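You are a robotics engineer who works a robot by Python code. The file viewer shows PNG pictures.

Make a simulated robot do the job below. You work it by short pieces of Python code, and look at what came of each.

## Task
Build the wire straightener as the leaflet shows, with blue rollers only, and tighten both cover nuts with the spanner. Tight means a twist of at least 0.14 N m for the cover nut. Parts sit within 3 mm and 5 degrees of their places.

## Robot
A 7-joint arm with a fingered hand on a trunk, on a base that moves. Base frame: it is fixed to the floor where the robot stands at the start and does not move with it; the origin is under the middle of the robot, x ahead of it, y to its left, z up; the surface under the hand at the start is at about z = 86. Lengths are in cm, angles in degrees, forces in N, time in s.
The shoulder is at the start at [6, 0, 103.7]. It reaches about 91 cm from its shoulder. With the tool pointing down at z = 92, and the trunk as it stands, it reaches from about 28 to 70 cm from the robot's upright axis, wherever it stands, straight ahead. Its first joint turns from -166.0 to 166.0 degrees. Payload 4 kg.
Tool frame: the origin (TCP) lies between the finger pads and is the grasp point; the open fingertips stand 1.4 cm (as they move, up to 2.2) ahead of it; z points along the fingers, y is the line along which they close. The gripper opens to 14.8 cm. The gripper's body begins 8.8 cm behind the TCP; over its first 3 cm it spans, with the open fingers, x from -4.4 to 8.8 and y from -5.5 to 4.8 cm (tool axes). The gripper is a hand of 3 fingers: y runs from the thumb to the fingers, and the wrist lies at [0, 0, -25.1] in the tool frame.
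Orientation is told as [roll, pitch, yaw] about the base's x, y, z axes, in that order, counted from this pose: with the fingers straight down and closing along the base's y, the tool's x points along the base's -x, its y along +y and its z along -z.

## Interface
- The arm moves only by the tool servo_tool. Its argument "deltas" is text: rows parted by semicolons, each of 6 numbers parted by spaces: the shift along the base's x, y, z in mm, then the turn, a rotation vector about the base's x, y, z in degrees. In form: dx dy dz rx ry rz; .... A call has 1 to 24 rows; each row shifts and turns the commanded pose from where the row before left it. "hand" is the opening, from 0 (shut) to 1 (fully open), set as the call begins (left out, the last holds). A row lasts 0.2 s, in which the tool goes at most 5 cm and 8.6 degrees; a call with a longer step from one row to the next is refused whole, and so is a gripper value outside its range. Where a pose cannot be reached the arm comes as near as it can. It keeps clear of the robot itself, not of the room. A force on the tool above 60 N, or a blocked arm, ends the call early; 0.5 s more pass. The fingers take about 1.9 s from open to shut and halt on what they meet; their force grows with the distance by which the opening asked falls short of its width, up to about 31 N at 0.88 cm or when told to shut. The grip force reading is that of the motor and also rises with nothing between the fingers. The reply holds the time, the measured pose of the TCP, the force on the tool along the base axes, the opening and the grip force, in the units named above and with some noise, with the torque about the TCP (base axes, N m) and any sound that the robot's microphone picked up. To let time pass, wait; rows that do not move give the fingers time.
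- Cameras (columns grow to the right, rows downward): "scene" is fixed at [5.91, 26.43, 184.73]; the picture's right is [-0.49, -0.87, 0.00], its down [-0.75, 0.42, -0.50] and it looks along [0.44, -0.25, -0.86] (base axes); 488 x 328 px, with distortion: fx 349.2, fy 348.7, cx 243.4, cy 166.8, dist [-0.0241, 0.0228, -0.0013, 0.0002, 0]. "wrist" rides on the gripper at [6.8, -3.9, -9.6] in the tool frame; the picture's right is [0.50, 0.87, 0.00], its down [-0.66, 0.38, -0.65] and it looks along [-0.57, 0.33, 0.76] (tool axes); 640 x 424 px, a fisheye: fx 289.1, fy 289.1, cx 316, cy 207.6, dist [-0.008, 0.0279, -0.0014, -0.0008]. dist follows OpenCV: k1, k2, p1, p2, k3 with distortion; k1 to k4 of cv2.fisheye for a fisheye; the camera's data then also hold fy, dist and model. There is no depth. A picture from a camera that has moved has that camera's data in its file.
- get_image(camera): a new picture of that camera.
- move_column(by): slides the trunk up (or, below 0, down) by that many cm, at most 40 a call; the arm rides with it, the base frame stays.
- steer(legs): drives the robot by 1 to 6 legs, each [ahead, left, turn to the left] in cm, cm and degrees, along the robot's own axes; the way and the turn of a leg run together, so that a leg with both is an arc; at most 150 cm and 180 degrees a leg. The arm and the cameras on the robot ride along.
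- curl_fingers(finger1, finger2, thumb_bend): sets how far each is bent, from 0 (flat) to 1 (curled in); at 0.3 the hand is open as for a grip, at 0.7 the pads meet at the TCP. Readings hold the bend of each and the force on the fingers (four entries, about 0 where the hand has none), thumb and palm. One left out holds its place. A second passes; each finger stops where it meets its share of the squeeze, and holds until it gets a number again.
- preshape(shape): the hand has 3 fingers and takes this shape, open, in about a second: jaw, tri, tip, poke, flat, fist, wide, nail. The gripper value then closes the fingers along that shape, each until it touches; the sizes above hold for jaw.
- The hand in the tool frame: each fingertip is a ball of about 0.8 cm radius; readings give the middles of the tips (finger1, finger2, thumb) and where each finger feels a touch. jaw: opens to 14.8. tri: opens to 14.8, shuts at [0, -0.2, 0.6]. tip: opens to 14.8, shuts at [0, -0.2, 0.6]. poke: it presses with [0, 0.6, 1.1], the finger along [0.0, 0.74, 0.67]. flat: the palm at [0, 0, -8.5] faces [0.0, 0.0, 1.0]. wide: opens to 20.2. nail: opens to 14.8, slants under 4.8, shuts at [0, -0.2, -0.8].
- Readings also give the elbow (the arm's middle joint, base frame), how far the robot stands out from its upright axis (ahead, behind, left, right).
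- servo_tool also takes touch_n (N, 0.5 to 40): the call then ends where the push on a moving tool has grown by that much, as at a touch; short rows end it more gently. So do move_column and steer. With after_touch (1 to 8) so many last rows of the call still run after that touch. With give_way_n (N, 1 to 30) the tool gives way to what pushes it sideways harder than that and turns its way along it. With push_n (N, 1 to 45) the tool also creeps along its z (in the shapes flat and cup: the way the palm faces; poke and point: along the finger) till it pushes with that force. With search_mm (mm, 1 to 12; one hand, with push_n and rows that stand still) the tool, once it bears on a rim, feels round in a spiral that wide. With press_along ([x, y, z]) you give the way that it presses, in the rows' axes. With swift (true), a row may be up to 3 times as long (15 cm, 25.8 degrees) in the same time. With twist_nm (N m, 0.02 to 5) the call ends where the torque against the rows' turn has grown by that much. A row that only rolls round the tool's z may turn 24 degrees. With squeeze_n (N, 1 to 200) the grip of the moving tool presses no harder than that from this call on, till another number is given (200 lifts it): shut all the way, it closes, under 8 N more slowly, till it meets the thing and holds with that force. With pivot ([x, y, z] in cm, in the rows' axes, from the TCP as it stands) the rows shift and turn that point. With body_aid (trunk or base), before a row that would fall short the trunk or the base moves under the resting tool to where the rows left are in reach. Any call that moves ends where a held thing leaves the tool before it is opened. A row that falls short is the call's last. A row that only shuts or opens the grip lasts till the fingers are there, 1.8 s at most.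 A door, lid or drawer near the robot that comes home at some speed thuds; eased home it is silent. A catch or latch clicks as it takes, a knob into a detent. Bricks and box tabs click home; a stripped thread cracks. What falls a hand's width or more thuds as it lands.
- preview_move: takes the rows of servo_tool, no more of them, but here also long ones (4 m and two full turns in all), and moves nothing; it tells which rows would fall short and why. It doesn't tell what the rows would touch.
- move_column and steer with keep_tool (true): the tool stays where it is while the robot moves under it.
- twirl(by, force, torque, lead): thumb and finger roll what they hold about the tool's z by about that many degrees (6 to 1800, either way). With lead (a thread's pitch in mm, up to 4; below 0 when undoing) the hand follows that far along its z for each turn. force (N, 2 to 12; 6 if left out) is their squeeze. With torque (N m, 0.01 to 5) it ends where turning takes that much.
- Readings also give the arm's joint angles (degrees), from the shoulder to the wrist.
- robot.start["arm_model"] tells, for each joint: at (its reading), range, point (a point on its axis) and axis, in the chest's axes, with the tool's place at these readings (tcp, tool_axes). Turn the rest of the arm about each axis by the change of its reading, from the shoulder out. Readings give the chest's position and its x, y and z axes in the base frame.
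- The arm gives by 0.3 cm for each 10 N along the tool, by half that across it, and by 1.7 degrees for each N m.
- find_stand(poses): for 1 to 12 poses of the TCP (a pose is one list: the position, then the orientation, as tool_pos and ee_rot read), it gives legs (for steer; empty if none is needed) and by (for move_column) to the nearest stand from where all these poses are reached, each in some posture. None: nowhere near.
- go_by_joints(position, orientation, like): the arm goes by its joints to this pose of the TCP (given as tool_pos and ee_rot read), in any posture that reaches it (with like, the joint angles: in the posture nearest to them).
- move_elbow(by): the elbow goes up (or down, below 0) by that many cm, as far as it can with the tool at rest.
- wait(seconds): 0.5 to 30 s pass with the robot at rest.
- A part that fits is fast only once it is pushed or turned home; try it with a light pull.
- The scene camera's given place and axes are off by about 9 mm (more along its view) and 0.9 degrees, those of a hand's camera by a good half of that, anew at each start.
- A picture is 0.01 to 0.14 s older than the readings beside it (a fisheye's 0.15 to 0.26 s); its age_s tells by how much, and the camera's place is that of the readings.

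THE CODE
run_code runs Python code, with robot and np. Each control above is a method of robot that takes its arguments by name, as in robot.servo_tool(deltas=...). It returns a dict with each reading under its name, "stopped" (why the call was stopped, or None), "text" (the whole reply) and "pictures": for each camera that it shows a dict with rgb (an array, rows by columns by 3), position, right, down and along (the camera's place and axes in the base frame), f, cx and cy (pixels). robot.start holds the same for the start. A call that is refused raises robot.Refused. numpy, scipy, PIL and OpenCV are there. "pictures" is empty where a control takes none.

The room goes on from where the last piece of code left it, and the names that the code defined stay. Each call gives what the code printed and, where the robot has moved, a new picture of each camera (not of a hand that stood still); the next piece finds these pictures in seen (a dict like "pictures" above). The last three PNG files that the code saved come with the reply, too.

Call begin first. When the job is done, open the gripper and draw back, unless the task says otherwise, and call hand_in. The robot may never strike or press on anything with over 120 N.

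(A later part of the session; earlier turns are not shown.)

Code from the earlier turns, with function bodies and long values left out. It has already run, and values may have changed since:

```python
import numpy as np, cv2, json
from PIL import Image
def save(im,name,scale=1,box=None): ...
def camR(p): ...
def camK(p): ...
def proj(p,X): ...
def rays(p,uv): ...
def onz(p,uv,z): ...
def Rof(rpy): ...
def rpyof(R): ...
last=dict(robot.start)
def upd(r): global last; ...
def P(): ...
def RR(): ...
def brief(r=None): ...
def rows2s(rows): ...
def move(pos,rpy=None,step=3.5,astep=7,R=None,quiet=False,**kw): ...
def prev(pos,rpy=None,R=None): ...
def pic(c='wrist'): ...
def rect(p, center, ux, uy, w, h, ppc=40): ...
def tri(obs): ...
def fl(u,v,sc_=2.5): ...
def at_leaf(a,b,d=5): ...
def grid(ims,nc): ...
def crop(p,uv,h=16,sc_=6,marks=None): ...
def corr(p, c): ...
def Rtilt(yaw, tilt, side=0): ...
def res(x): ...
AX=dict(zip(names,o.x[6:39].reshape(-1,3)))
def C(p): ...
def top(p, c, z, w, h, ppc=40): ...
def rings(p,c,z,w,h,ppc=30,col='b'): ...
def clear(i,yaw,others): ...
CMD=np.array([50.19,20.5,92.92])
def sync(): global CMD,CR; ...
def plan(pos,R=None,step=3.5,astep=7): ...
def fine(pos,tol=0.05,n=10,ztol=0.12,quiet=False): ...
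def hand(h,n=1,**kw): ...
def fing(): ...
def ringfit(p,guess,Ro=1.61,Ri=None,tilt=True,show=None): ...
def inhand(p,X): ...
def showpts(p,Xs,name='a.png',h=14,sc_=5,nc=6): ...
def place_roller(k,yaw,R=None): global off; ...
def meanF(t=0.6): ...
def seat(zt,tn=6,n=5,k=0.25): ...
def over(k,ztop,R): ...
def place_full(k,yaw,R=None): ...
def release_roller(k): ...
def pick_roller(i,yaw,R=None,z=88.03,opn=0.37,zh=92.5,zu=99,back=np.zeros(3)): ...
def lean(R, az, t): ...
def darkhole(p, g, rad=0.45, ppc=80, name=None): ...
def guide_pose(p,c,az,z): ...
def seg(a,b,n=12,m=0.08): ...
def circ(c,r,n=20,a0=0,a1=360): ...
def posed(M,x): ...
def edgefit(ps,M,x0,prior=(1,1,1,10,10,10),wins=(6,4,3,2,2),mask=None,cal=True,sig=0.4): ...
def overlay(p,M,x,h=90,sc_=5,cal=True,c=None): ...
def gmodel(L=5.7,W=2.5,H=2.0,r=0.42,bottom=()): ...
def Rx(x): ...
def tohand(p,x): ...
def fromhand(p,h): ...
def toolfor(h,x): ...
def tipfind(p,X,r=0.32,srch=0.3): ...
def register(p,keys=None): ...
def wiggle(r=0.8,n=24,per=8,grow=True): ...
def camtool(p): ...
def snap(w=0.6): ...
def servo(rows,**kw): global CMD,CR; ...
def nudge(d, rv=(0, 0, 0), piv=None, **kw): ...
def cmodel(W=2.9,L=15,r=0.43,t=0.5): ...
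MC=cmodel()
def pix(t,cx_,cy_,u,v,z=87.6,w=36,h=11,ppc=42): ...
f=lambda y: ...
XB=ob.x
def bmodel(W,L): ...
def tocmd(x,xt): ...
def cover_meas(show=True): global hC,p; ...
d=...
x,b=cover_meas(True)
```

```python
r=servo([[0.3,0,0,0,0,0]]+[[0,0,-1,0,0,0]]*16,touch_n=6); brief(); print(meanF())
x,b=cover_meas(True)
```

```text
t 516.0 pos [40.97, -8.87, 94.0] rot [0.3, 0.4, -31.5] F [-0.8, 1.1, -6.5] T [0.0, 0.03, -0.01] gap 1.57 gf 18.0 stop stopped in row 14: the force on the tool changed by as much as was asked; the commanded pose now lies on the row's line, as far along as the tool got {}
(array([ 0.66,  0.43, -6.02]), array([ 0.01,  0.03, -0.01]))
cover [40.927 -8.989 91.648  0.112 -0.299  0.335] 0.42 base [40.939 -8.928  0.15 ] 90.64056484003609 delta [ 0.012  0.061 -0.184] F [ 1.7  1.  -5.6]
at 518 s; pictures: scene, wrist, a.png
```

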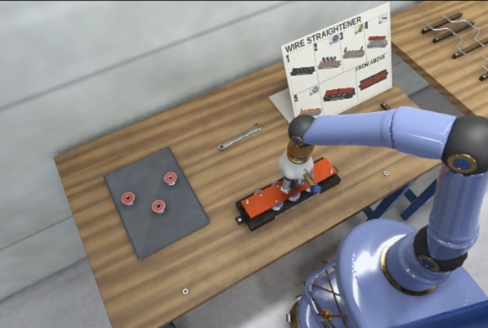

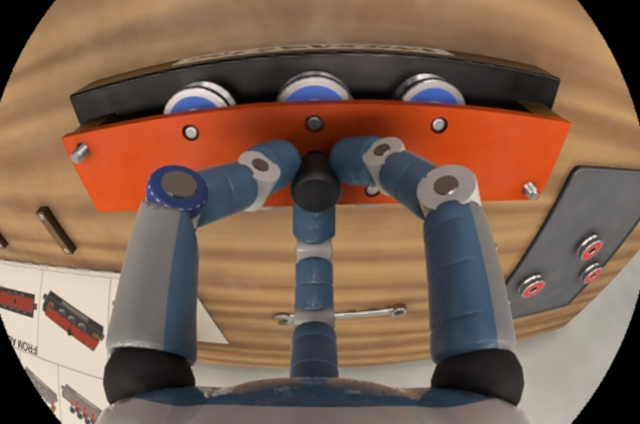

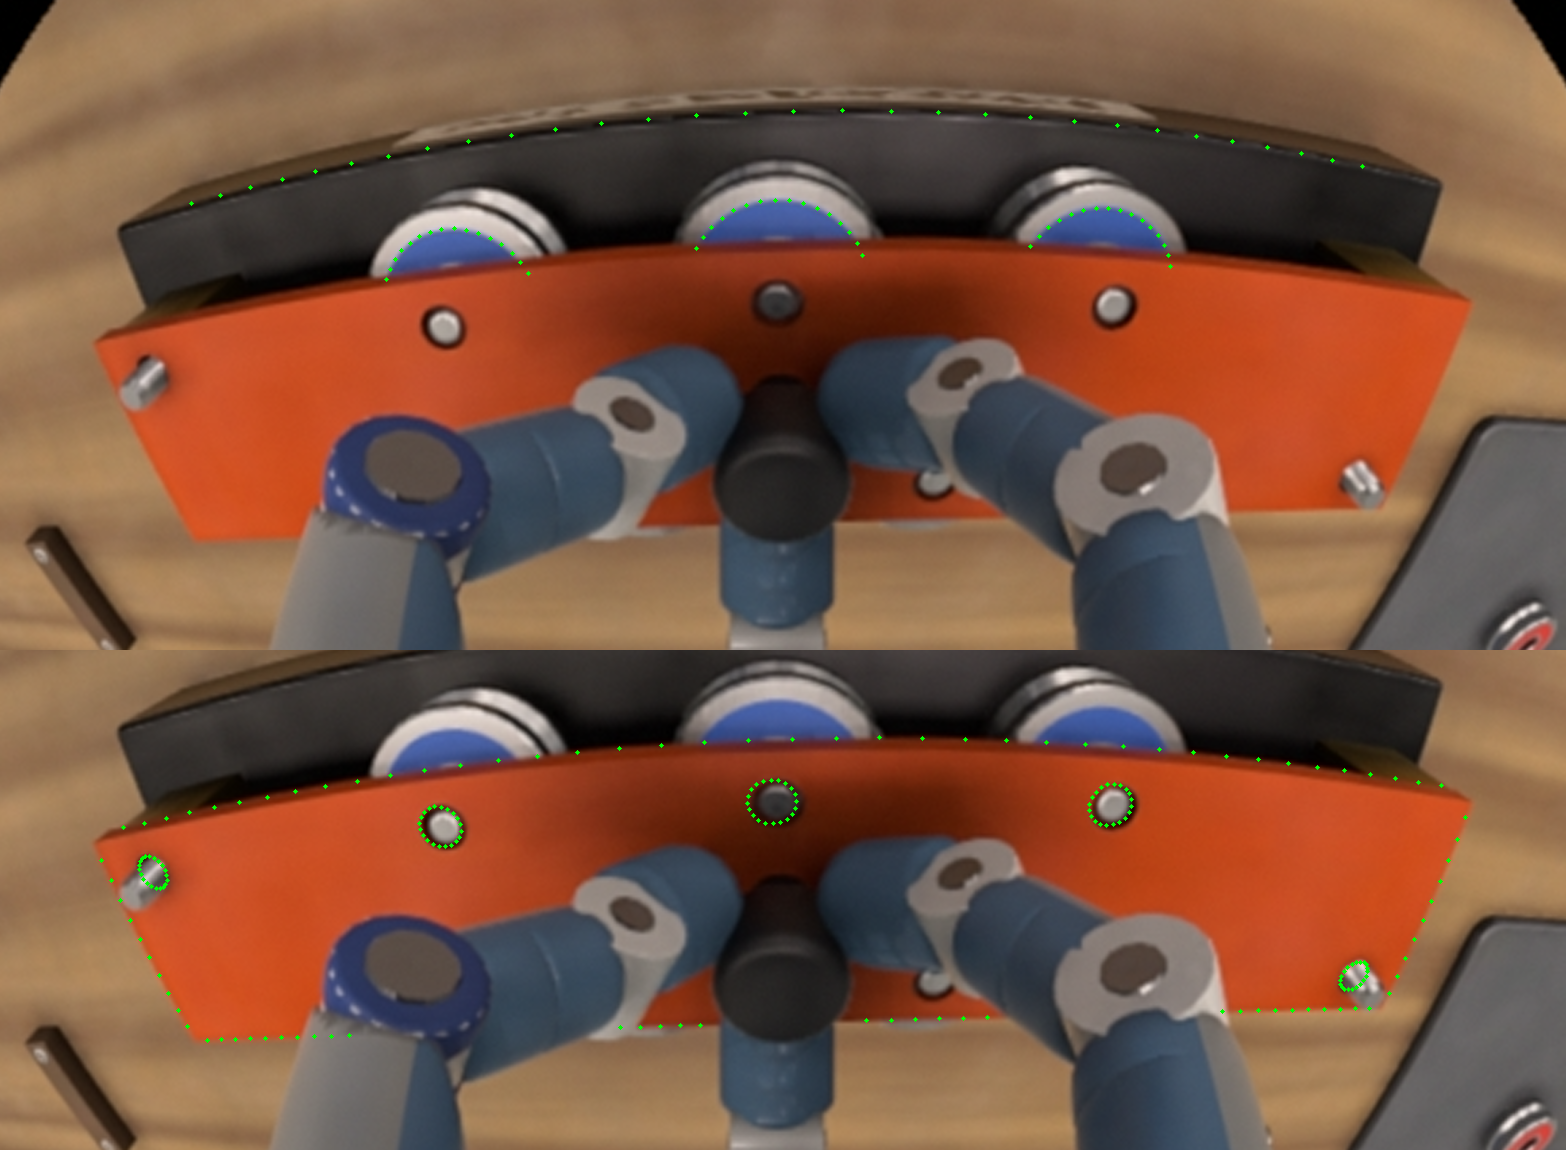

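```python
r=servo([[0,0,-1,0,0,0]]*3); brief(); print(meanF())
x,b=cover_meas(False)
hand(0.26); brief()
move(CMD+[0,0,5],step=1.0); 
move([41,-9,101],[0,0,-30],hand=1); pcov=snap()
xcov=edgefit(pcov,MC,[XB[0],XB[1],91.6,0,0,0.3],wins=(4,3,2)); print(xcov)
N=[]
for pos,yaw in [([34,-40,98],-30),([31.5,-38,95],-90),([31.5,-41,95],20)]:
    move(pos,[0,0,yaw]); N.append(snap()); print(last['joint angles'])
Image.fromarray(grid([top(C(t),[31.5,-40.3],86.6,5,5,100) for t in N],3)).save('a.png')
save(pcov['rgb'][::-1,::-1].copy(),'b.png',2.5)
```

```text
t 518.2 pos [40.96, -8.92, 93.96] rot [0.3, 0.3, -31.5] F [-0.7, 0.2, 0.5] T [-0.03, 0.01, 0.01] gap 1.6 gf 18.3 stop None {}
(array([-0.14,  0.08,  0.16]), array([0.  , 0.01, 0.02]))
cover [40.914 -9.007 91.657  0.166 -0.273  0.356] 0.35 base [40.927 -8.919  0.161] 90.65296716251265 delta [ 0.013  0.088 -0.195] F [-0.4 -0.3 -0.6]
t 521.6 pos [40.96, -8.9, 93.97] rot [0.3, 0.3, -31.5] F [0.4, -0.2, 0.1] T [-0.02, 0.03, 0.02] gap 3.94 gf 0.1 stop None {}
t 523.1 pos [41.07, -8.96, 98.65] rot [0.4, 0.4, -31.5] F [1.0, 0.1, 0.1] T [-0.01, -0.02, 0.0] gap 3.96 gf 0.1 stop None {}
t 524.4 pos [41.3, -9.01, 100.81] rot [-0.2, -0.1, -29.9] F [0.2, 0.0, 0.8] T [0.0, 0.0, 0.02] gap 14.18 gf 0.0 stop None {}
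(array([40.965, -9.014, 91.612,  0.689, -1.258,  0.575]), 0.58, 193)
t 527.5 pos [34.04, -39.99, 97.91] rot [0.1, 0.0, -30.0] F [0.1, 0.3, -0.5] T [-0.01, 0.02, 0.0] gap 14.76 gf 0.1 stop None {}
[9.6, -2.1, -16.2, 125.4, -0.9, 56.6, -85.6]
t 530.2 pos [31.67, -37.94, 94.83] rot [0.3, -0.3, -89.8] F [0.4, -0.5, 0.5] T [0.0, -0.01, 0.0] gap 14.76 gf 0.1 stop None {}
[11.3, -4.7, -12.9, 133.9, -1.5, 50.5, -23.7]
t 534.5 pos [31.6, -41.05, 94.95] rot [0.0, -0.4, 20.2] F [0.4, 0.6, -0.6] T [-0.06, -0.02, 0.01] gap 14.76 gf 0.0 stop None {}
[9.1, -2.4, -20.8, 131.5, -0.7, 50.5, -139.7]
at 535 s; pictures: scene, wrist, a.png, b.png
```

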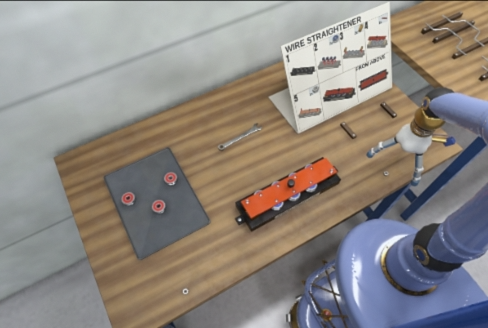

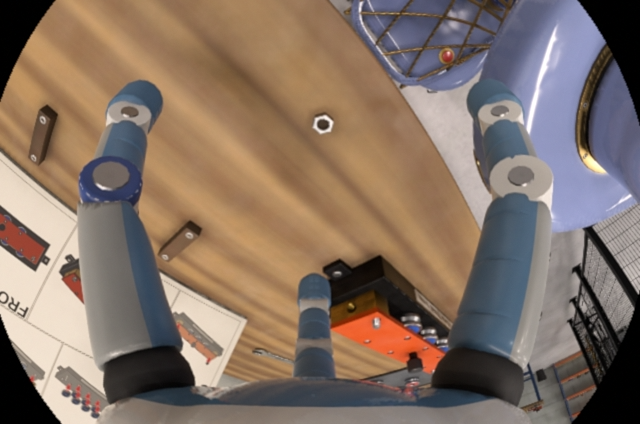

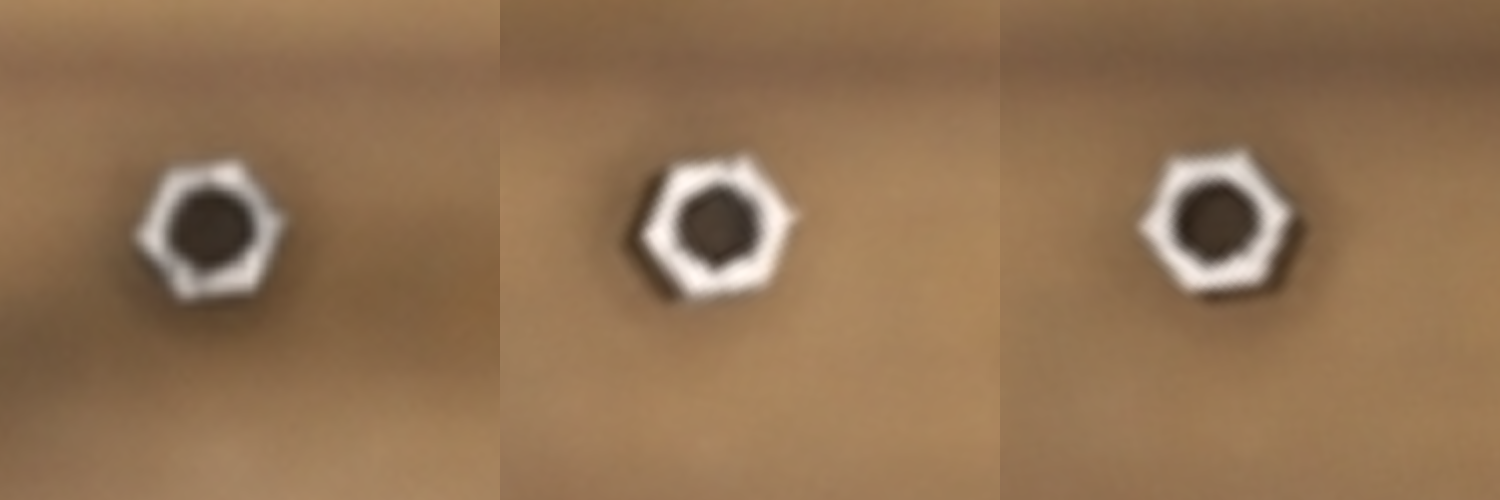

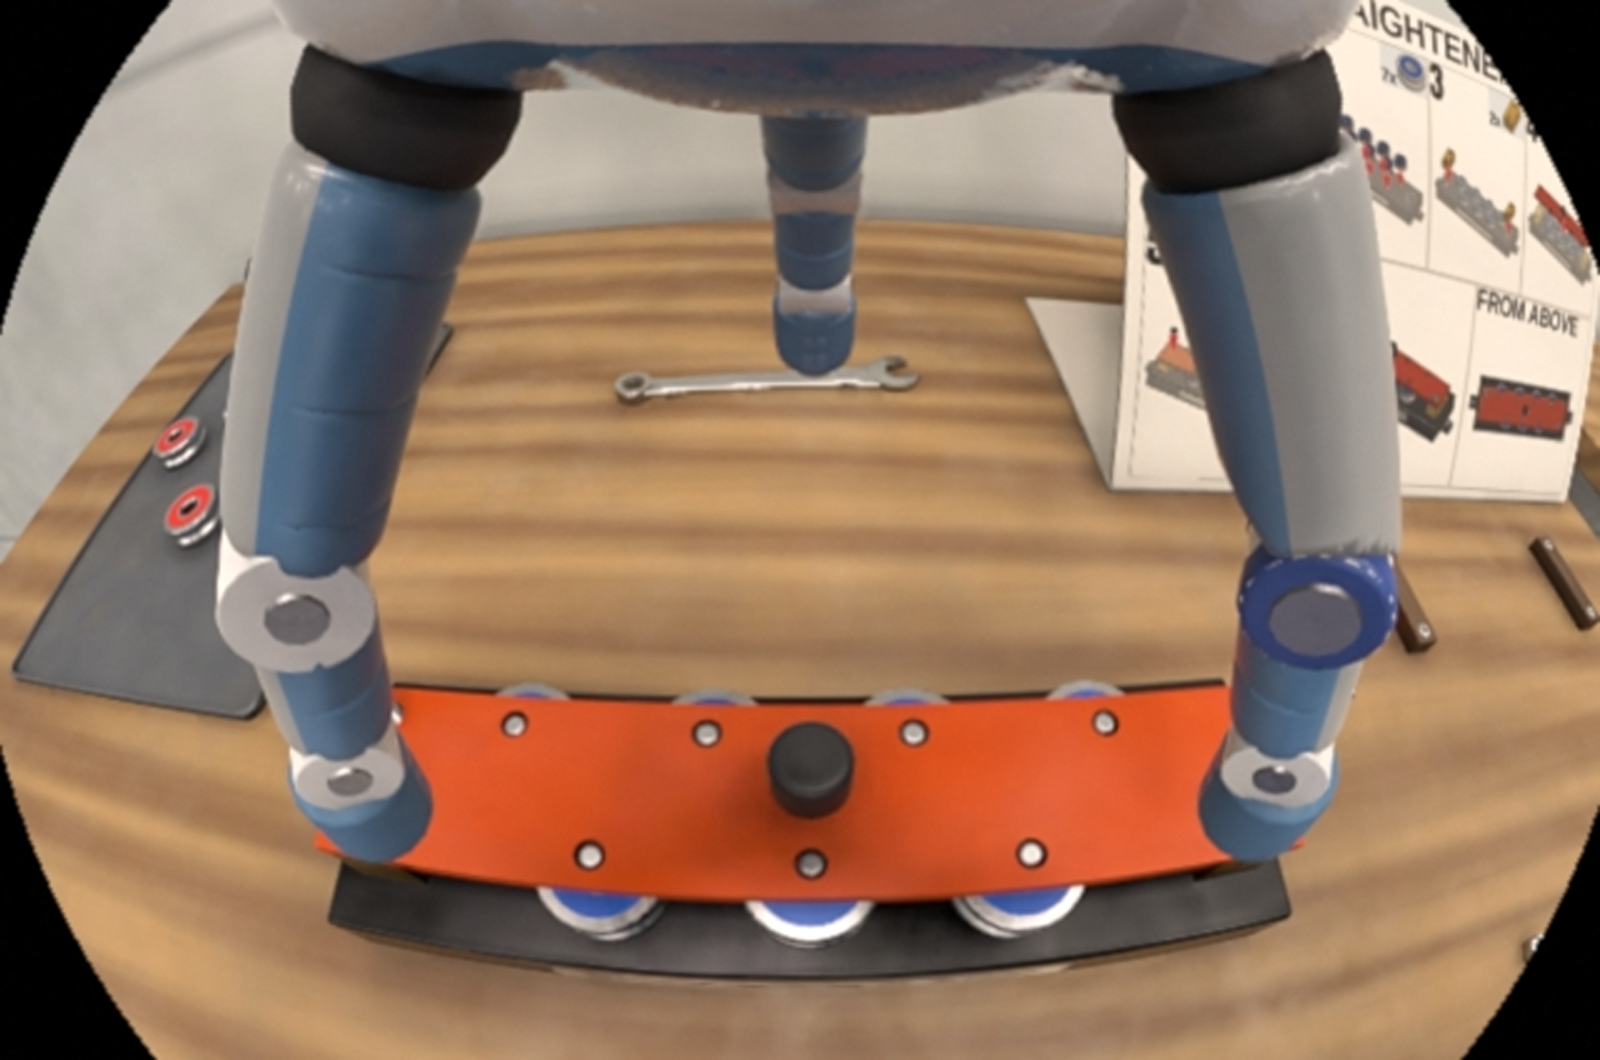

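```python
def nmodel(af=1.3,rh=0.41):
    R_=af/np.sqrt(3); c=[np.array([R_*np.cos(a),R_*np.sin(a),0]) for a in np.radians(30+60*np.arange(7))]
    return np.vstack([seg(c[i],c[i+1],5,0.2) for i in range(6)]+[circ([0,0,0],rh,24)])
MN=nmodel()
xn,e,n=edgefit(N,MN,[31.73,-39.95,86.6,0,0,6],prior=(1,1,1,.1,.1,10),wins=(2,2,1.5)); print(xn,e)
upd(robot.preshape(shape='nail')); hand(0.17); fing()
yw=xn[5]-30
move([xn[0],xn[1],89.5],[0,0,yw],step=2)
p=snap(); x,e,n=edgefit(p,MN,xn,prior=(1,1,0.05,.1,.1,10),wins=(4,2,1.5)); print(x,e,'tool',p['tool_pos'],p['ee_rot'],CMD)
Image.fromarray(overlay(p,MN,x,h=80)).save('a.png')
```

```text
[ 31.735 -39.952  86.636  -0.004   0.005   7.593] 0.3
gap 2.51 tips [[1.59, 0.96, -0.89], [-1.59, 1.06, -0.95], [-0.03, -1.99, -0.79]] ff [0.0, 0.0, 0.0, 0.0, 0.0, 0.1] bend [0.7, 0.7, 0.57]
t 540.6 pos [32.0, -39.86, 89.5] rot [0.0, 0.0, -22.3] F [-0.2, -0.3, 0.2] T [-0.01, 0.0, -0.02] gap 2.47 gf 0.2 stop None {}
[ 31.745 -39.862  86.647  -0.005  -0.001   6.156] 0.1 tool [ 31.779 -39.863  89.614] [  0.063   0.097 -22.316] [ 31.762 -39.943  89.5  ]
at 541 s; pictures: scene, wrist, a.png
```

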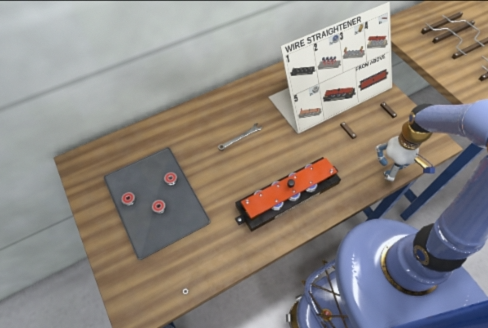

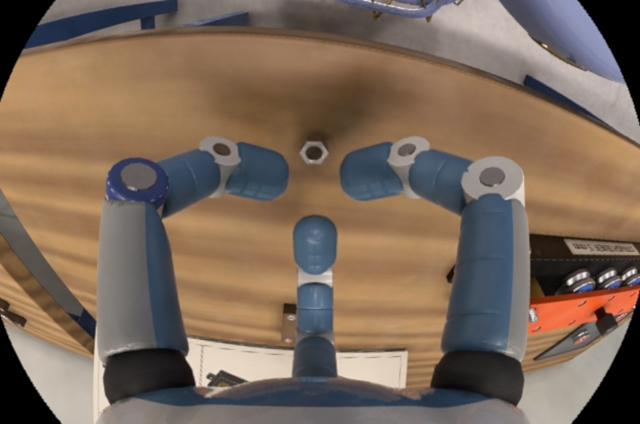

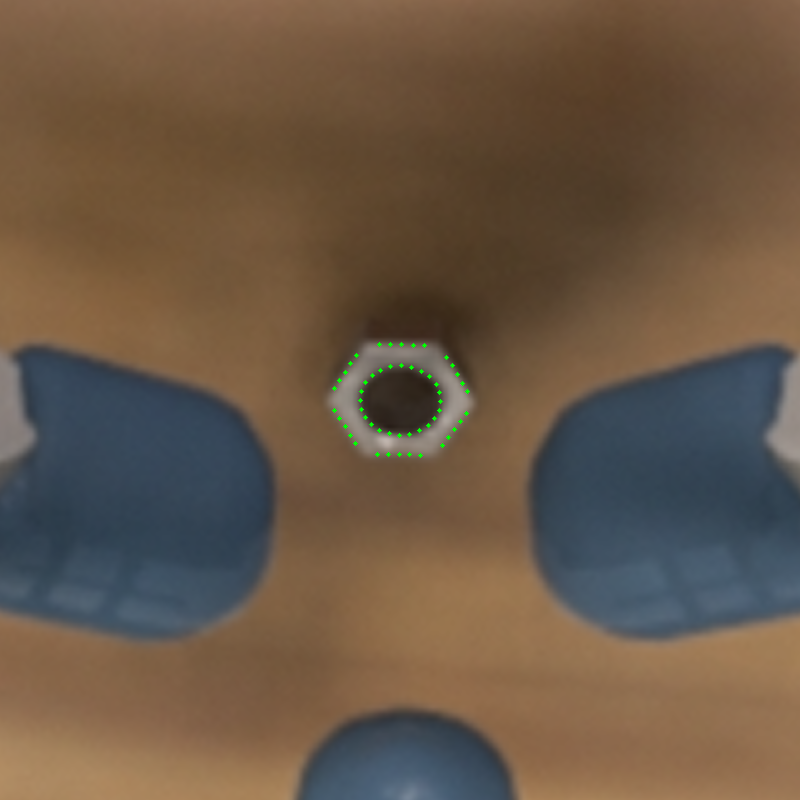

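```python
move([CMD[0]-0.03,CMD[1],87.0],[0,0,-23.3],step=1)
r=servo([[0,0,-2,0,0,0]]*8,touch_n=2); brief()
r=servo([[0]*6]*3,push_n=3); brief()
r=servo([[0]*6]*4,hand=0,squeeze_n=5,push_n=3); brief(); fing()
p=snap(); Image.fromarray(crop(p,(316,195),80,5)).save('a.png')
```

```text
t 542.1 pos [31.84, -39.93, 86.92] rot [0.0, 0.1, -23.3] F [0.6, 1.0, 0.2] T [0.01, -0.01, -0.03] gap 2.47 gf 0.0 stop None {}
t 544.0 pos [31.82, -40.08, 86.0] rot [0.0, 0.0, -23.3] F [-0.1, 0.0, 0.8] T [-0.01, 0.0, -0.02] gap 2.55 gf 0.0 stop stopped in row 7: the force on the tool changed by as much as was asked; the commanded pose now lies on the row's line, as far along as the tool got {}
t 544.8 pos [31.81, -40.09, 85.98] rot [-0.1, 0.0, -23.3] F [-0.5, -0.4, 4.3] T [-0.03, -0.01, -0.03] gap 2.56 gf 0.1 stop None {}
t 546.1 pos [31.85, -40.01, 85.9] rot [0.0, 0.1, -23.3] F [-0.7, 0.3, 1.6] T [0.0, 0.0, 0.02] gap 1.17 gf 5.3 stop None {}
gap 1.17 tips [[1.13, 0.64, -0.83], [-1.12, 0.57, -0.94], [-0.09, -1.3, -0.89]] ff [3.5, 3.5, 0.1, 0.0, 2.4, 0.1] bend [0.73, 0.73, 0.6]
at 547 s; pictures: scene, wrist, a.png
```

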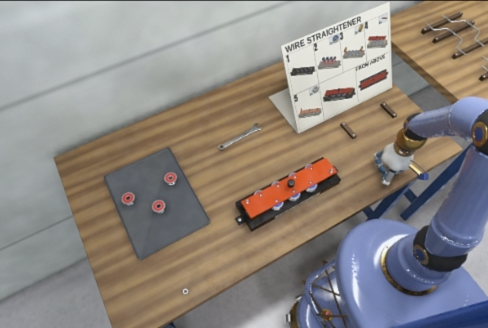

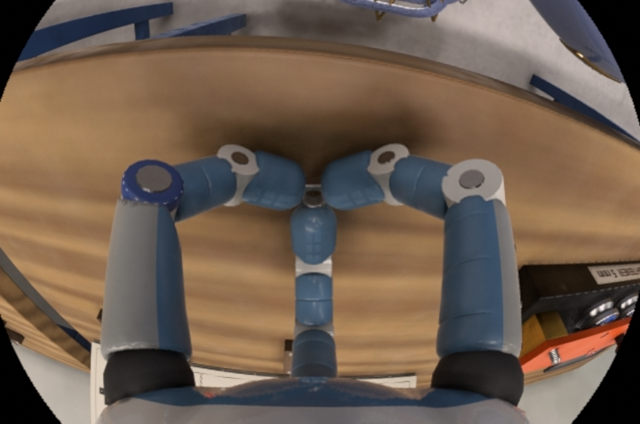

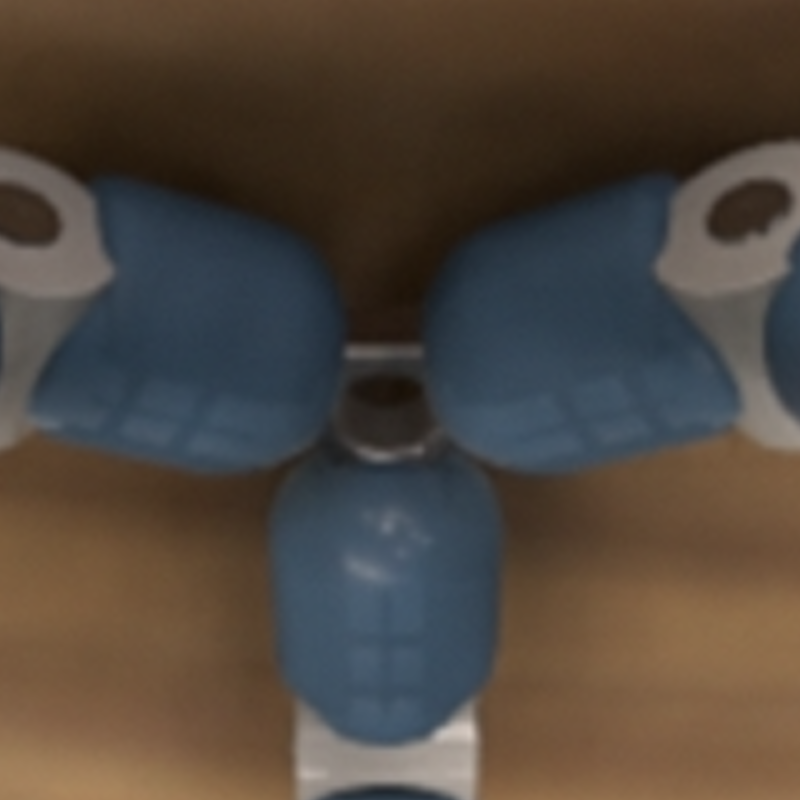

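```python
pN0=p
servo([[0,0,4,0,0,0]]*2+[[0,0,8,0,0,0]]*2); brief(); fing()
p=snap(); Image.fromarray(np.hstack([crop(pN0,(314,193),35,10),crop(p,(314,193),35,10)])).save('a.png')
```

```text
t 547.9 pos [31.91, -39.91, 88.37] rot [0.0, 0.0, -23.3] F [0.3, -0.7, 0.1] T [0.0, -0.01, 0.02] gap 1.18 gf 5.3 stop None {}
gap 1.18 tips [[1.13, 0.64, -0.83], [-1.12, 0.57, -0.94], [-0.09, -1.3, -0.89]] ff [2.4, 2.6, 0.1, 0.0, 2.3, 0.1] bend [0.73, 0.73, 0.6]
at 548 s; pictures: scene, wrist, a.png
```

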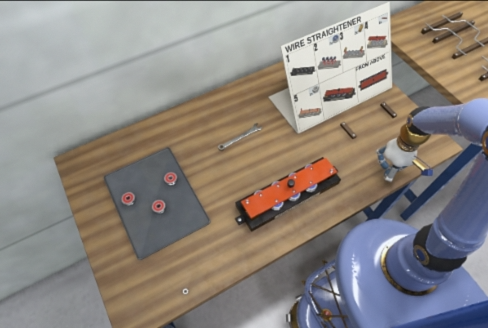

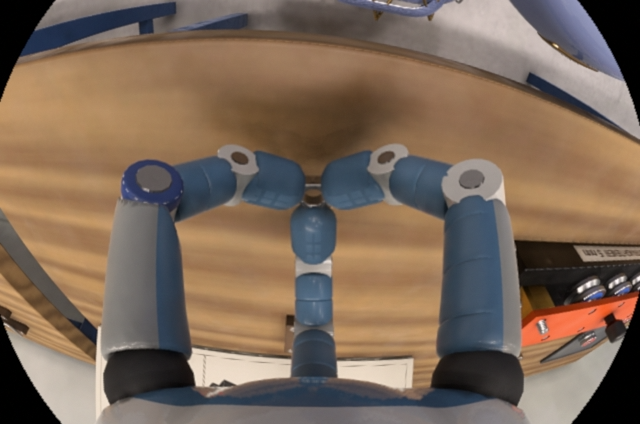

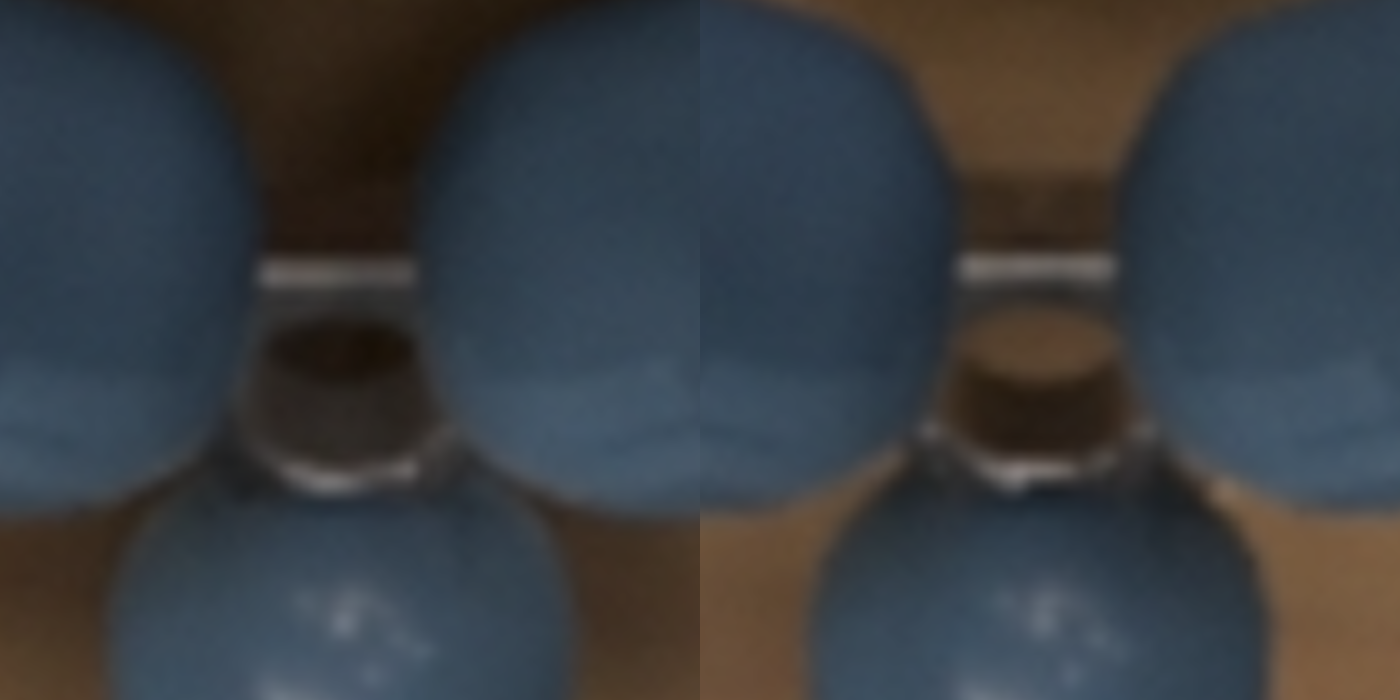

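```python
def on_toolz(p,uv,zt):
    q=C(p); Rt=Rof(p['ee_rot']); o_=Rt.T@(q['position']-p['tool_pos']); d=Rt.T@rays(q,uv)[0]
    return o_+d*(zt-o_[2])/d[2]
hN=on_toolz(p,(312.8,196.6),-0.68); print(hN)
move([CMD[0],CMD[1],97],step=2,quiet=True)
move([AX['SR'][0],AX['SR'][1],97],[0,0,-23.3],step=2,quiet=True)
move([AX['SR'][0],AX['SR'][1],94.6],step=1); fing()
def nut_meas(k,show=True):
    global p
    p=snap(); d,s_=tipfind(p,AX[k],0.27,0.4); st=AX[k][:2]+d
    nut=p['tool_pos']+Rof(p['ee_rot'])@hN
    print('stud',st,round(s_),'nut',nut,'delta',st-nut[:2],'tool z',p['tool_pos'][2],CMD)
    if show: Image.fromarray(crop(p,(314,180),45,10,np.vstack([proj(C(p),np.r_[st,AX[k][2]]),proj(C(p),nut)]))).save('a.png')
    return st-nut[:2]
d=nut_meas('SR')
```

```text
[ 0.085 -0.049 -0.68 ]
t 553.6 pos [39.24, -22.39, 94.6] rot [-0.4, 0.0, -23.2] F [0.0, -1.1, -1.0] T [0.04, 0.02, 0.0] gap 0.0 gf 4.1 stop None {}
gap 0.0 tips [[0.65, 0.38, -0.69], [-0.68, 0.35, -0.7], [-0.09, -0.81, -0.73]] ff [0.0, 0.0, 0.0, 0.0, 0.0, 0.0] bend [0.74, 0.74, 0.64]
stud [ 38.79  -22.665] 11 nut [ 39.028 -22.472  95.397] delta [-0.238 -0.193] tool z 94.71731573444268 [ 39.195 -22.422  94.6  ]
at 554 s; pictures: scene, wrist, a.png
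```

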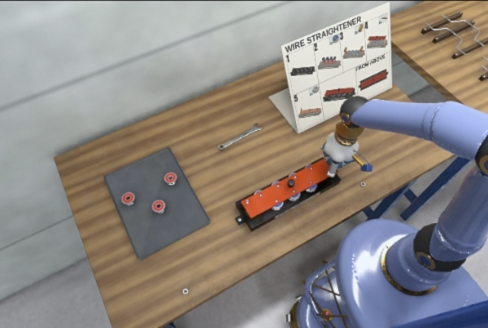

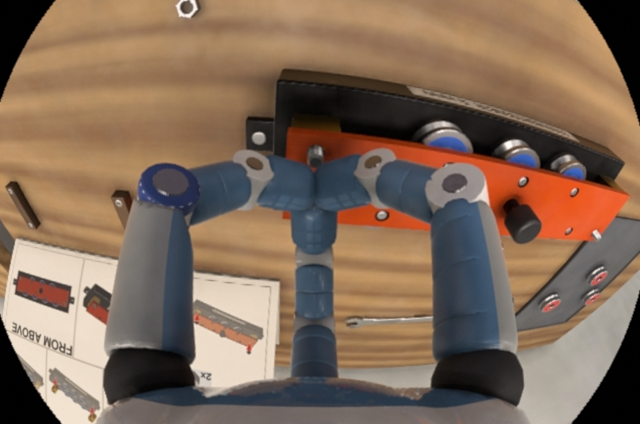

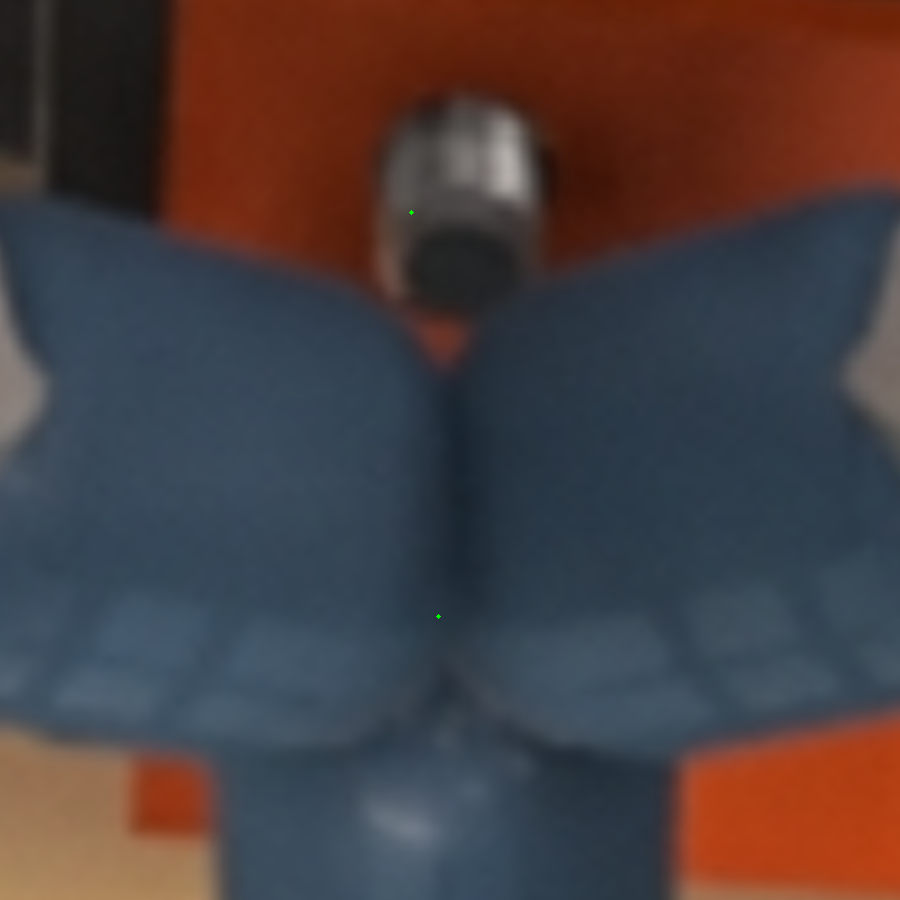

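```python
KNOWN=set(robot.start)|{'mean force','touch',"joints allow a turn about the tool's z of"}
def upd(r):
    global last
    if 'tool_pos' in r: last=r
    ex={k:v for k,v in r.items() if k not in KNOWN}
    if ex: print('EXTRA',ex)
    return r
def fing():
    print('gap',last['finger_gap'],'gf',last['gripper_force'],'tips',last['fingertips'],'ff',last['finger forces'],'touch',last.get('touch'))
g=onz(C(p),(187,7),86.64)[0]; print(g)
move([CMD[0],CMD[1],98],hand=0.17,quiet=True)
move([g[0]+1,g[1]-2,98],quiet=True,step=2)
move([g[0],g[1]-1,91],step=2)
p=snap(); Image.fromarray(top(C(p),g,86.64,5,5,120)).save('a.png')
best=sorted([edgefit(p,MN,[g[0]+dx,g[1]+dy,86.64,0,0,a],prior=(1,1,0.05,.1,.1,10),wins=(4,2,1.5)) for a in (0,20,40) for dx in(-.15,.15) for dy in(-.15,.15)],key=lambda t:t[1]); print(best[:3])
```

```text
[ 32.313 -30.934  86.64 ]
t 558.0 pos [32.31, -31.8, 91.16] rot [-0.3, 0.2, -23.3] F [-0.3, -0.3, 0.3] T [0.04, -0.03, 0.04] gap 2.47 gf 0.1 stop None {}
[(array([ 32.26 , -31.127,  86.654,   0.003,  -0.009, -10.261]), 0.11, 54), (array([ 32.263, -31.124,  86.646,  -0.004,  -0.005,  46.635]), 0.11, 54), (array([ 32.264, -31.128,  86.647,  -0.005,  -0.005,  46.738]), 0.12, 54)]
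at 559 s; pictures: scene, wrist, a.png
```

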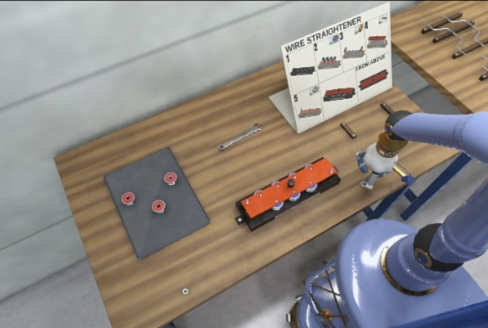

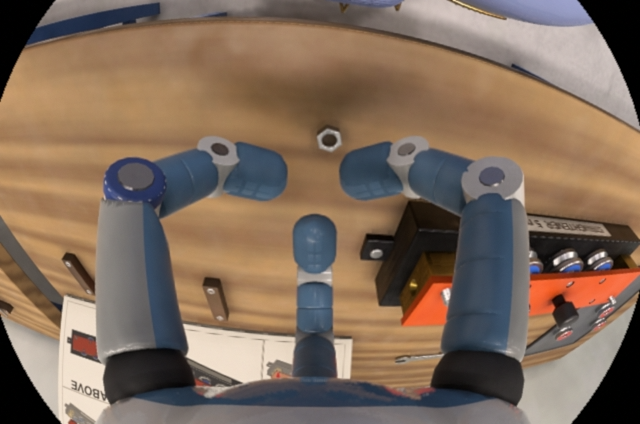

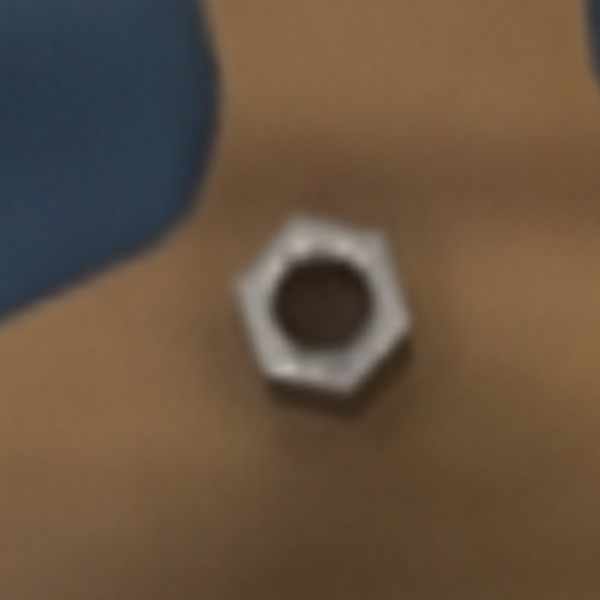

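```python
xn=best[1][0]
upd(robot.preshape(shape='tip')); hand(0.16); fing()
move([xn[0],xn[1],89.5],[0,0,xn[5]-90],step=2)
p=snap(); x,e,n=edgefit(p,MN,xn,prior=(1,1,0.05,.1,.1,10),wins=(4,2,1.5)); print(x,e,'tool',p['tool_pos'])
d=x[:2]-p['tool_pos'][:2]; nudge([d[0]*.7,d[1]*.7,-1.4])
r=servo([[0,0,-2,0,0,0]]*8,touch_n=2); brief()
r=servo([[0]*6]*3,push_n=5); brief(); fing()
r=servo([[0]*6]*4,hand=0,squeeze_n=5,push_n=5); brief(); fing()
def watch(n=4,t=2.0):
    global p
    ims=[]
    for i in range(n):
        p=snap(t); ims.append(crop(p,(314,185),25,7)); print(last['t'],last['finger_gap'],last['finger forces'],last.get('touch'))
    return ims
ims=watch(1,0.5)
servo([[0,0,2,0,0,0]]*2); brief()
ims+=watch(1,0.5)+watch(6,2)
Image.fromarray(grid(ims,4)).save('a.png')
```

```text
gap 2.22 gf 0.0 tips [[1.63, 0.98, 0.65], [-1.75, 1.02, 0.6], [-0.03, -1.98, 0.64]] ff [0.1, 0.0, 0.0, 0.0, 0.0, 0.0] touch None
t 563.4 pos [32.16, -31.16, 89.51] rot [-0.4, 0.1, -43.6] F [0.0, -0.9, 0.6] T [0.0, 0.03, 0.0] gap 2.12 gf 0.1 stop None {}
[ 32.242 -30.992  86.661  -0.008  -0.01   47.31 ] 0.14 tool [ 32.245 -31.118  89.605]
EXTRA {'stopped in row 5': "the force on the tool changed by as much as was asked; the commanded pose now lies on the row's line, as far along as the tool got"}
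t 566.2 pos [32.14, -31.0, 87.57] rot [-0.4, 0.1, -43.5] F [0.2, 0.1, 0.8] T [0.02, -0.03, 0.0] gap 2.17 gf 0.1 stop stopped in row 5: the force on the tool changed by as much as was asked; the commanded pose now lies on the row's line, as far along as the tool got {}
t 567.4 pos [32.18, -30.99, 87.52] rot [-0.3, 0.1, -43.5] F [-0.2, -1.0, 5.4] T [0.06, -0.01, -0.04] gap 2.48 gf 0.1 stop None {}
gap 2.48 gf 0.1 tips [[1.74, 0.92, 0.63], [-1.67, 0.88, 0.56], [0.01, -2.03, 0.62]] ff [3.5, 1.9, 0.0, 0.0, 0.0, 0.0] touch [[1.5, 1.05, 1.42], [-1.41, 1.09, 1.48], None]
t 569.0 pos [32.27, -31.14, 87.46] rot [-0.2, 0.1, -43.5] F [-0.2, 0.3, 6.4] T [-0.03, 0.08, -0.02] gap 1.08 gf 4.8 stop None {}
gap 1.08 gf 4.8 tips [[0.95, 0.63, 0.51], [-1.02, 0.58, 0.49], [-0.02, -1.14, 0.5]] ff [4.5, 4.1, 0.2, 0.0, 6.4, 0.0] touch [[0.58, 0.31, 0.82], [-0.58, 0.28, 0.8], [0.03, -0.78, 1.0]]
569.6 1.08 [4.4, 4.0, 0.0, 0.0, 6.7, 0.0] [[0.57, 0.29, 0.78], [-0.66, 0.25, 0.81], [0.08, -0.89, 1.07]]
t 570.3 pos [32.24, -31.14, 87.74] rot [-0.2, 0.1, -43.5] F [0.9, -0.3, 1.0] T [0.02, -0.02, -0.01] gap 1.0 gf 5.1 stop None {}
570.8 1.0 [1.6, 2.5, 0.1, 0.0, 1.7, 0.0] [[0.47, 0.2, 0.97], [-0.46, 0.24, 1.01], [0.05, -0.63, 0.87]]
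572.8 1.0 [1.7, 2.6, 0.0, 0.1, 1.7, 0.0] [[0.47, 0.24, 0.99], [-0.46, 0.12, 1.0], [-0.03, -0.67, 0.92]]
574.8 1.0 [1.7, 2.7, 0.0, 0.0, 1.6, 0.1] [[0.53, 0.26, 1.02], [-0.49, 0.14, 0.97], [-0.02, -0.57, 0.96]]
576.8 1.0 [1.7, 2.8, 0.0, 0.1, 1.6, 0.0] [[0.49, 0.17, 0.96], [-0.52, 0.23, 1.05], [0.01, -0.61, 0.99]]
578.8 1.0 [1.7, 2.7, 0.1, 0.0, 1.6, 0.0] [[0.47, 0.22, 1.03], [-0.47, 0.17, 0.98], [-0.05, -0.57, 0.88]]
580.8 1.0 [1.7, 2.7, 0.0, 0.0, 1.6, 0.1] [[0.52, 0.21, 1.01], [-0.45, 0.24, 1.0], [-0.01, -0.57, 0.85]]
582.8 1.0 [1.8, 2.7, 0.0, 0.1, 1.6, 0.0] [[0.51, 0.18, 0.98], [-0.48, 0.15, 1.09], [0.07, -0.52, 0.91]]
at 583 s; pictures: scene, wrist, a.png
```

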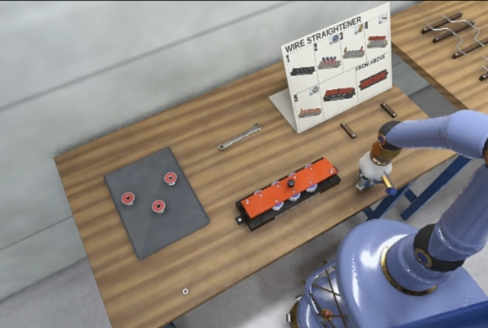

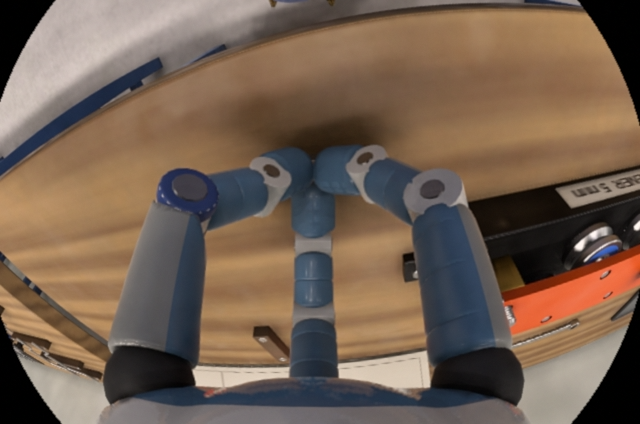

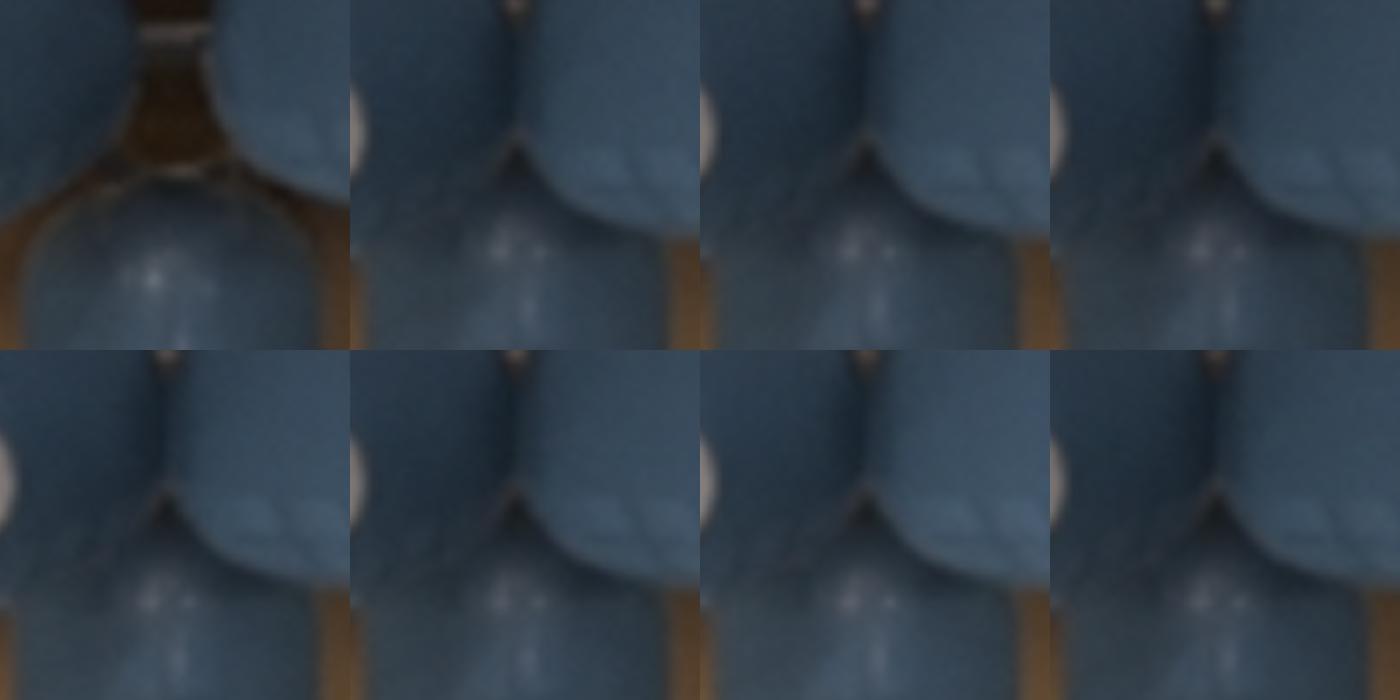

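```python
KNOWN|={'stopped in row %d'%i for i in range(30)}
def find_nut(g,z=86.65):
    global p
    p=snap()
    best=sorted([edgefit(p,MN,[g[0]+dx,g[1]+dy,z,0,0,a],prior=(1,1,0.05,.1,.1,10),wins=(4,2,1.5,1.5)) for a in (0,20,40) for dx,dy in((0,0),(.2,0),(-.2,0),(0,.2),(0,-.2))],key=lambda t:t[1])
    x=best[0][0]; x[5]=(x[5]+30)%60-30; print('nut',x,best[0][1],'tool',p['tool_pos']); return x
def nut_grip(g,sq,push=3,yaw0=-30):
    x=find_nut(g)
    yw=yaw0+x[5]
    d=x[:2]-p['tool_pos'][:2]
    move([CMD[0]+d[0],CMD[1]+d[1],88.3],[0,0,yw],step=1,quiet=True)
    x=find_nut(x); d=x[:2]-p['tool_pos'][:2]; assert np.linalg.norm(d)<0.5
    nudge([d[0]*.7,d[1]*.7,-1.5])
    r=servo([[0,0,-2,0,0,0]]*8,touch_n=2)
    r=servo([[0]*6]*3,push_n=push); brief(); fing()
    r=servo([[0]*6]*4,hand=0,squeeze_n=sq,push_n=push); brief(); fing()
    return x
hand(0.16); nudge([0,0,3]); upd(robot.preshape(shape='nail')); hand(0.17); nudge([0,0,-1.2])
xn=nut_grip(xn,2.5,4)
def watch(n=4,t=2.0):
    global p
    ims=[]
    for i in range(n):
        p=snap(t); ims.append(crop(p,(314,190),25,7)); print(last['t'],last['finger_gap'],last['finger forces'],last.get('touch'))
    return ims
ims=watch(1,0.5)
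servo([[0,0,2,0,0,0]]*2); brief()
ims+=watch(1,0.5)+watch(6,2)
Image.fromarray(grid(ims,4)).save('a.png')
```

```text
nut [ 32.196 -31.093  86.64   -0.003  -0.006 -12.874] 0.1 tool [ 32.279 -31.107  89.425]
nut [ 32.065 -31.128  86.683  -0.     -0.011 -12.411] 0.11 tool [ 32.028 -31.079  88.309]
t 594.5 pos [32.03, -31.14, 85.81] rot [-0.2, 0.0, -42.9] F [-0.3, 0.9, 3.5] T [0.08, 0.01, 0.0] gap 2.63 gf 0.1 stop None {}
gap 2.63 gf 0.1 tips [[1.82, 0.99, -0.79], [-1.8, 1.09, -0.74], [0.01, -2.08, -0.86]] ff [2.2, 1.7, 0.0, 0.0, 0.6, 0.0] touch [[1.51, 0.93, -0.12], [-1.56, 0.91, -0.04], [0.04, -2.07, 0.07]]
t 595.8 pos [32.04, -31.14, 85.76] rot [-0.2, 0.0, -42.9] F [-0.2, 0.8, 1.8] T [0.01, -0.01, 0.0] gap 1.22 gf 2.6 stop None {}
gap 1.22 gf 2.6 tips [[1.09, 0.63, -0.89], [-1.03, 0.58, -0.88], [-0.02, -1.34, -0.92]] ff [2.3, 2.6, 0.0, 0.0, 1.9, 0.0] touch [[0.58, 0.37, -0.59], [-0.74, 0.37, -0.64], [0.0, -0.88, -0.51]]
596.3 1.22 [1.7, 3.1, 0.1, 0.1, 1.5, 0.0] [[0.7, 0.34, -0.58], [-0.83, 0.47, -0.46], [-0.04, -0.89, -0.59]]
t 597.2 pos [32.1, -31.1, 86.22] rot [-0.3, 0.0, -42.9] F [0.4, 0.6, 0.8] T [-0.03, -0.01, 0.0] gap 1.18 gf 2.8 stop None {}
597.7 1.16 [1.2, 1.1, 0.0, 0.0, 1.1, 0.0] [[0.58, 0.25, -0.62], [-0.61, 0.41, -0.75], [-0.01, -0.66, -0.65]]
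599.7 1.16 [1.2, 1.2, 0.0, 0.0, 1.0, 0.0] [[0.46, 0.31, -0.69], [-0.56, 0.29, -0.61], [0.02, -0.65, -0.69]]
601.7 1.16 [1.3, 1.1, 0.0, 0.1, 1.1, 0.1] [[0.51, 0.36, -0.69], [-0.56, 0.29, -0.69], [-0.01, -0.69, -0.73]]
603.7 1.2 [1.6, 1.2, 0.0, 0.0, 1.4, 0.0] [[0.46, 0.21, -0.84], [-0.55, 0.27, -0.67], [0.0, -0.64, -0.68]]
605.7 1.16 [1.1, 1.2, 0.1, 0.0, 1.0, 0.0] [[0.47, 0.22, -0.74], [-0.62, 0.31, -0.7], [0.03, -0.76, -0.71]]
607.7 1.16 [1.1, 1.1, 0.0, 0.0, 1.0, 0.1] [[0.56, 0.23, -0.65], [-0.58, 0.35, -0.72], [0.02, -0.65, -0.66]]
609.7 1.16 [1.1, 1.1, 0.1, 0.0, 0.9, 0.0] [[0.46, 0.18, -0.65], [-0.63, 0.27, -0.71], [-0.01, -0.72, -0.73]]
at 610 s; pictures: scene, wrist, a.png
```

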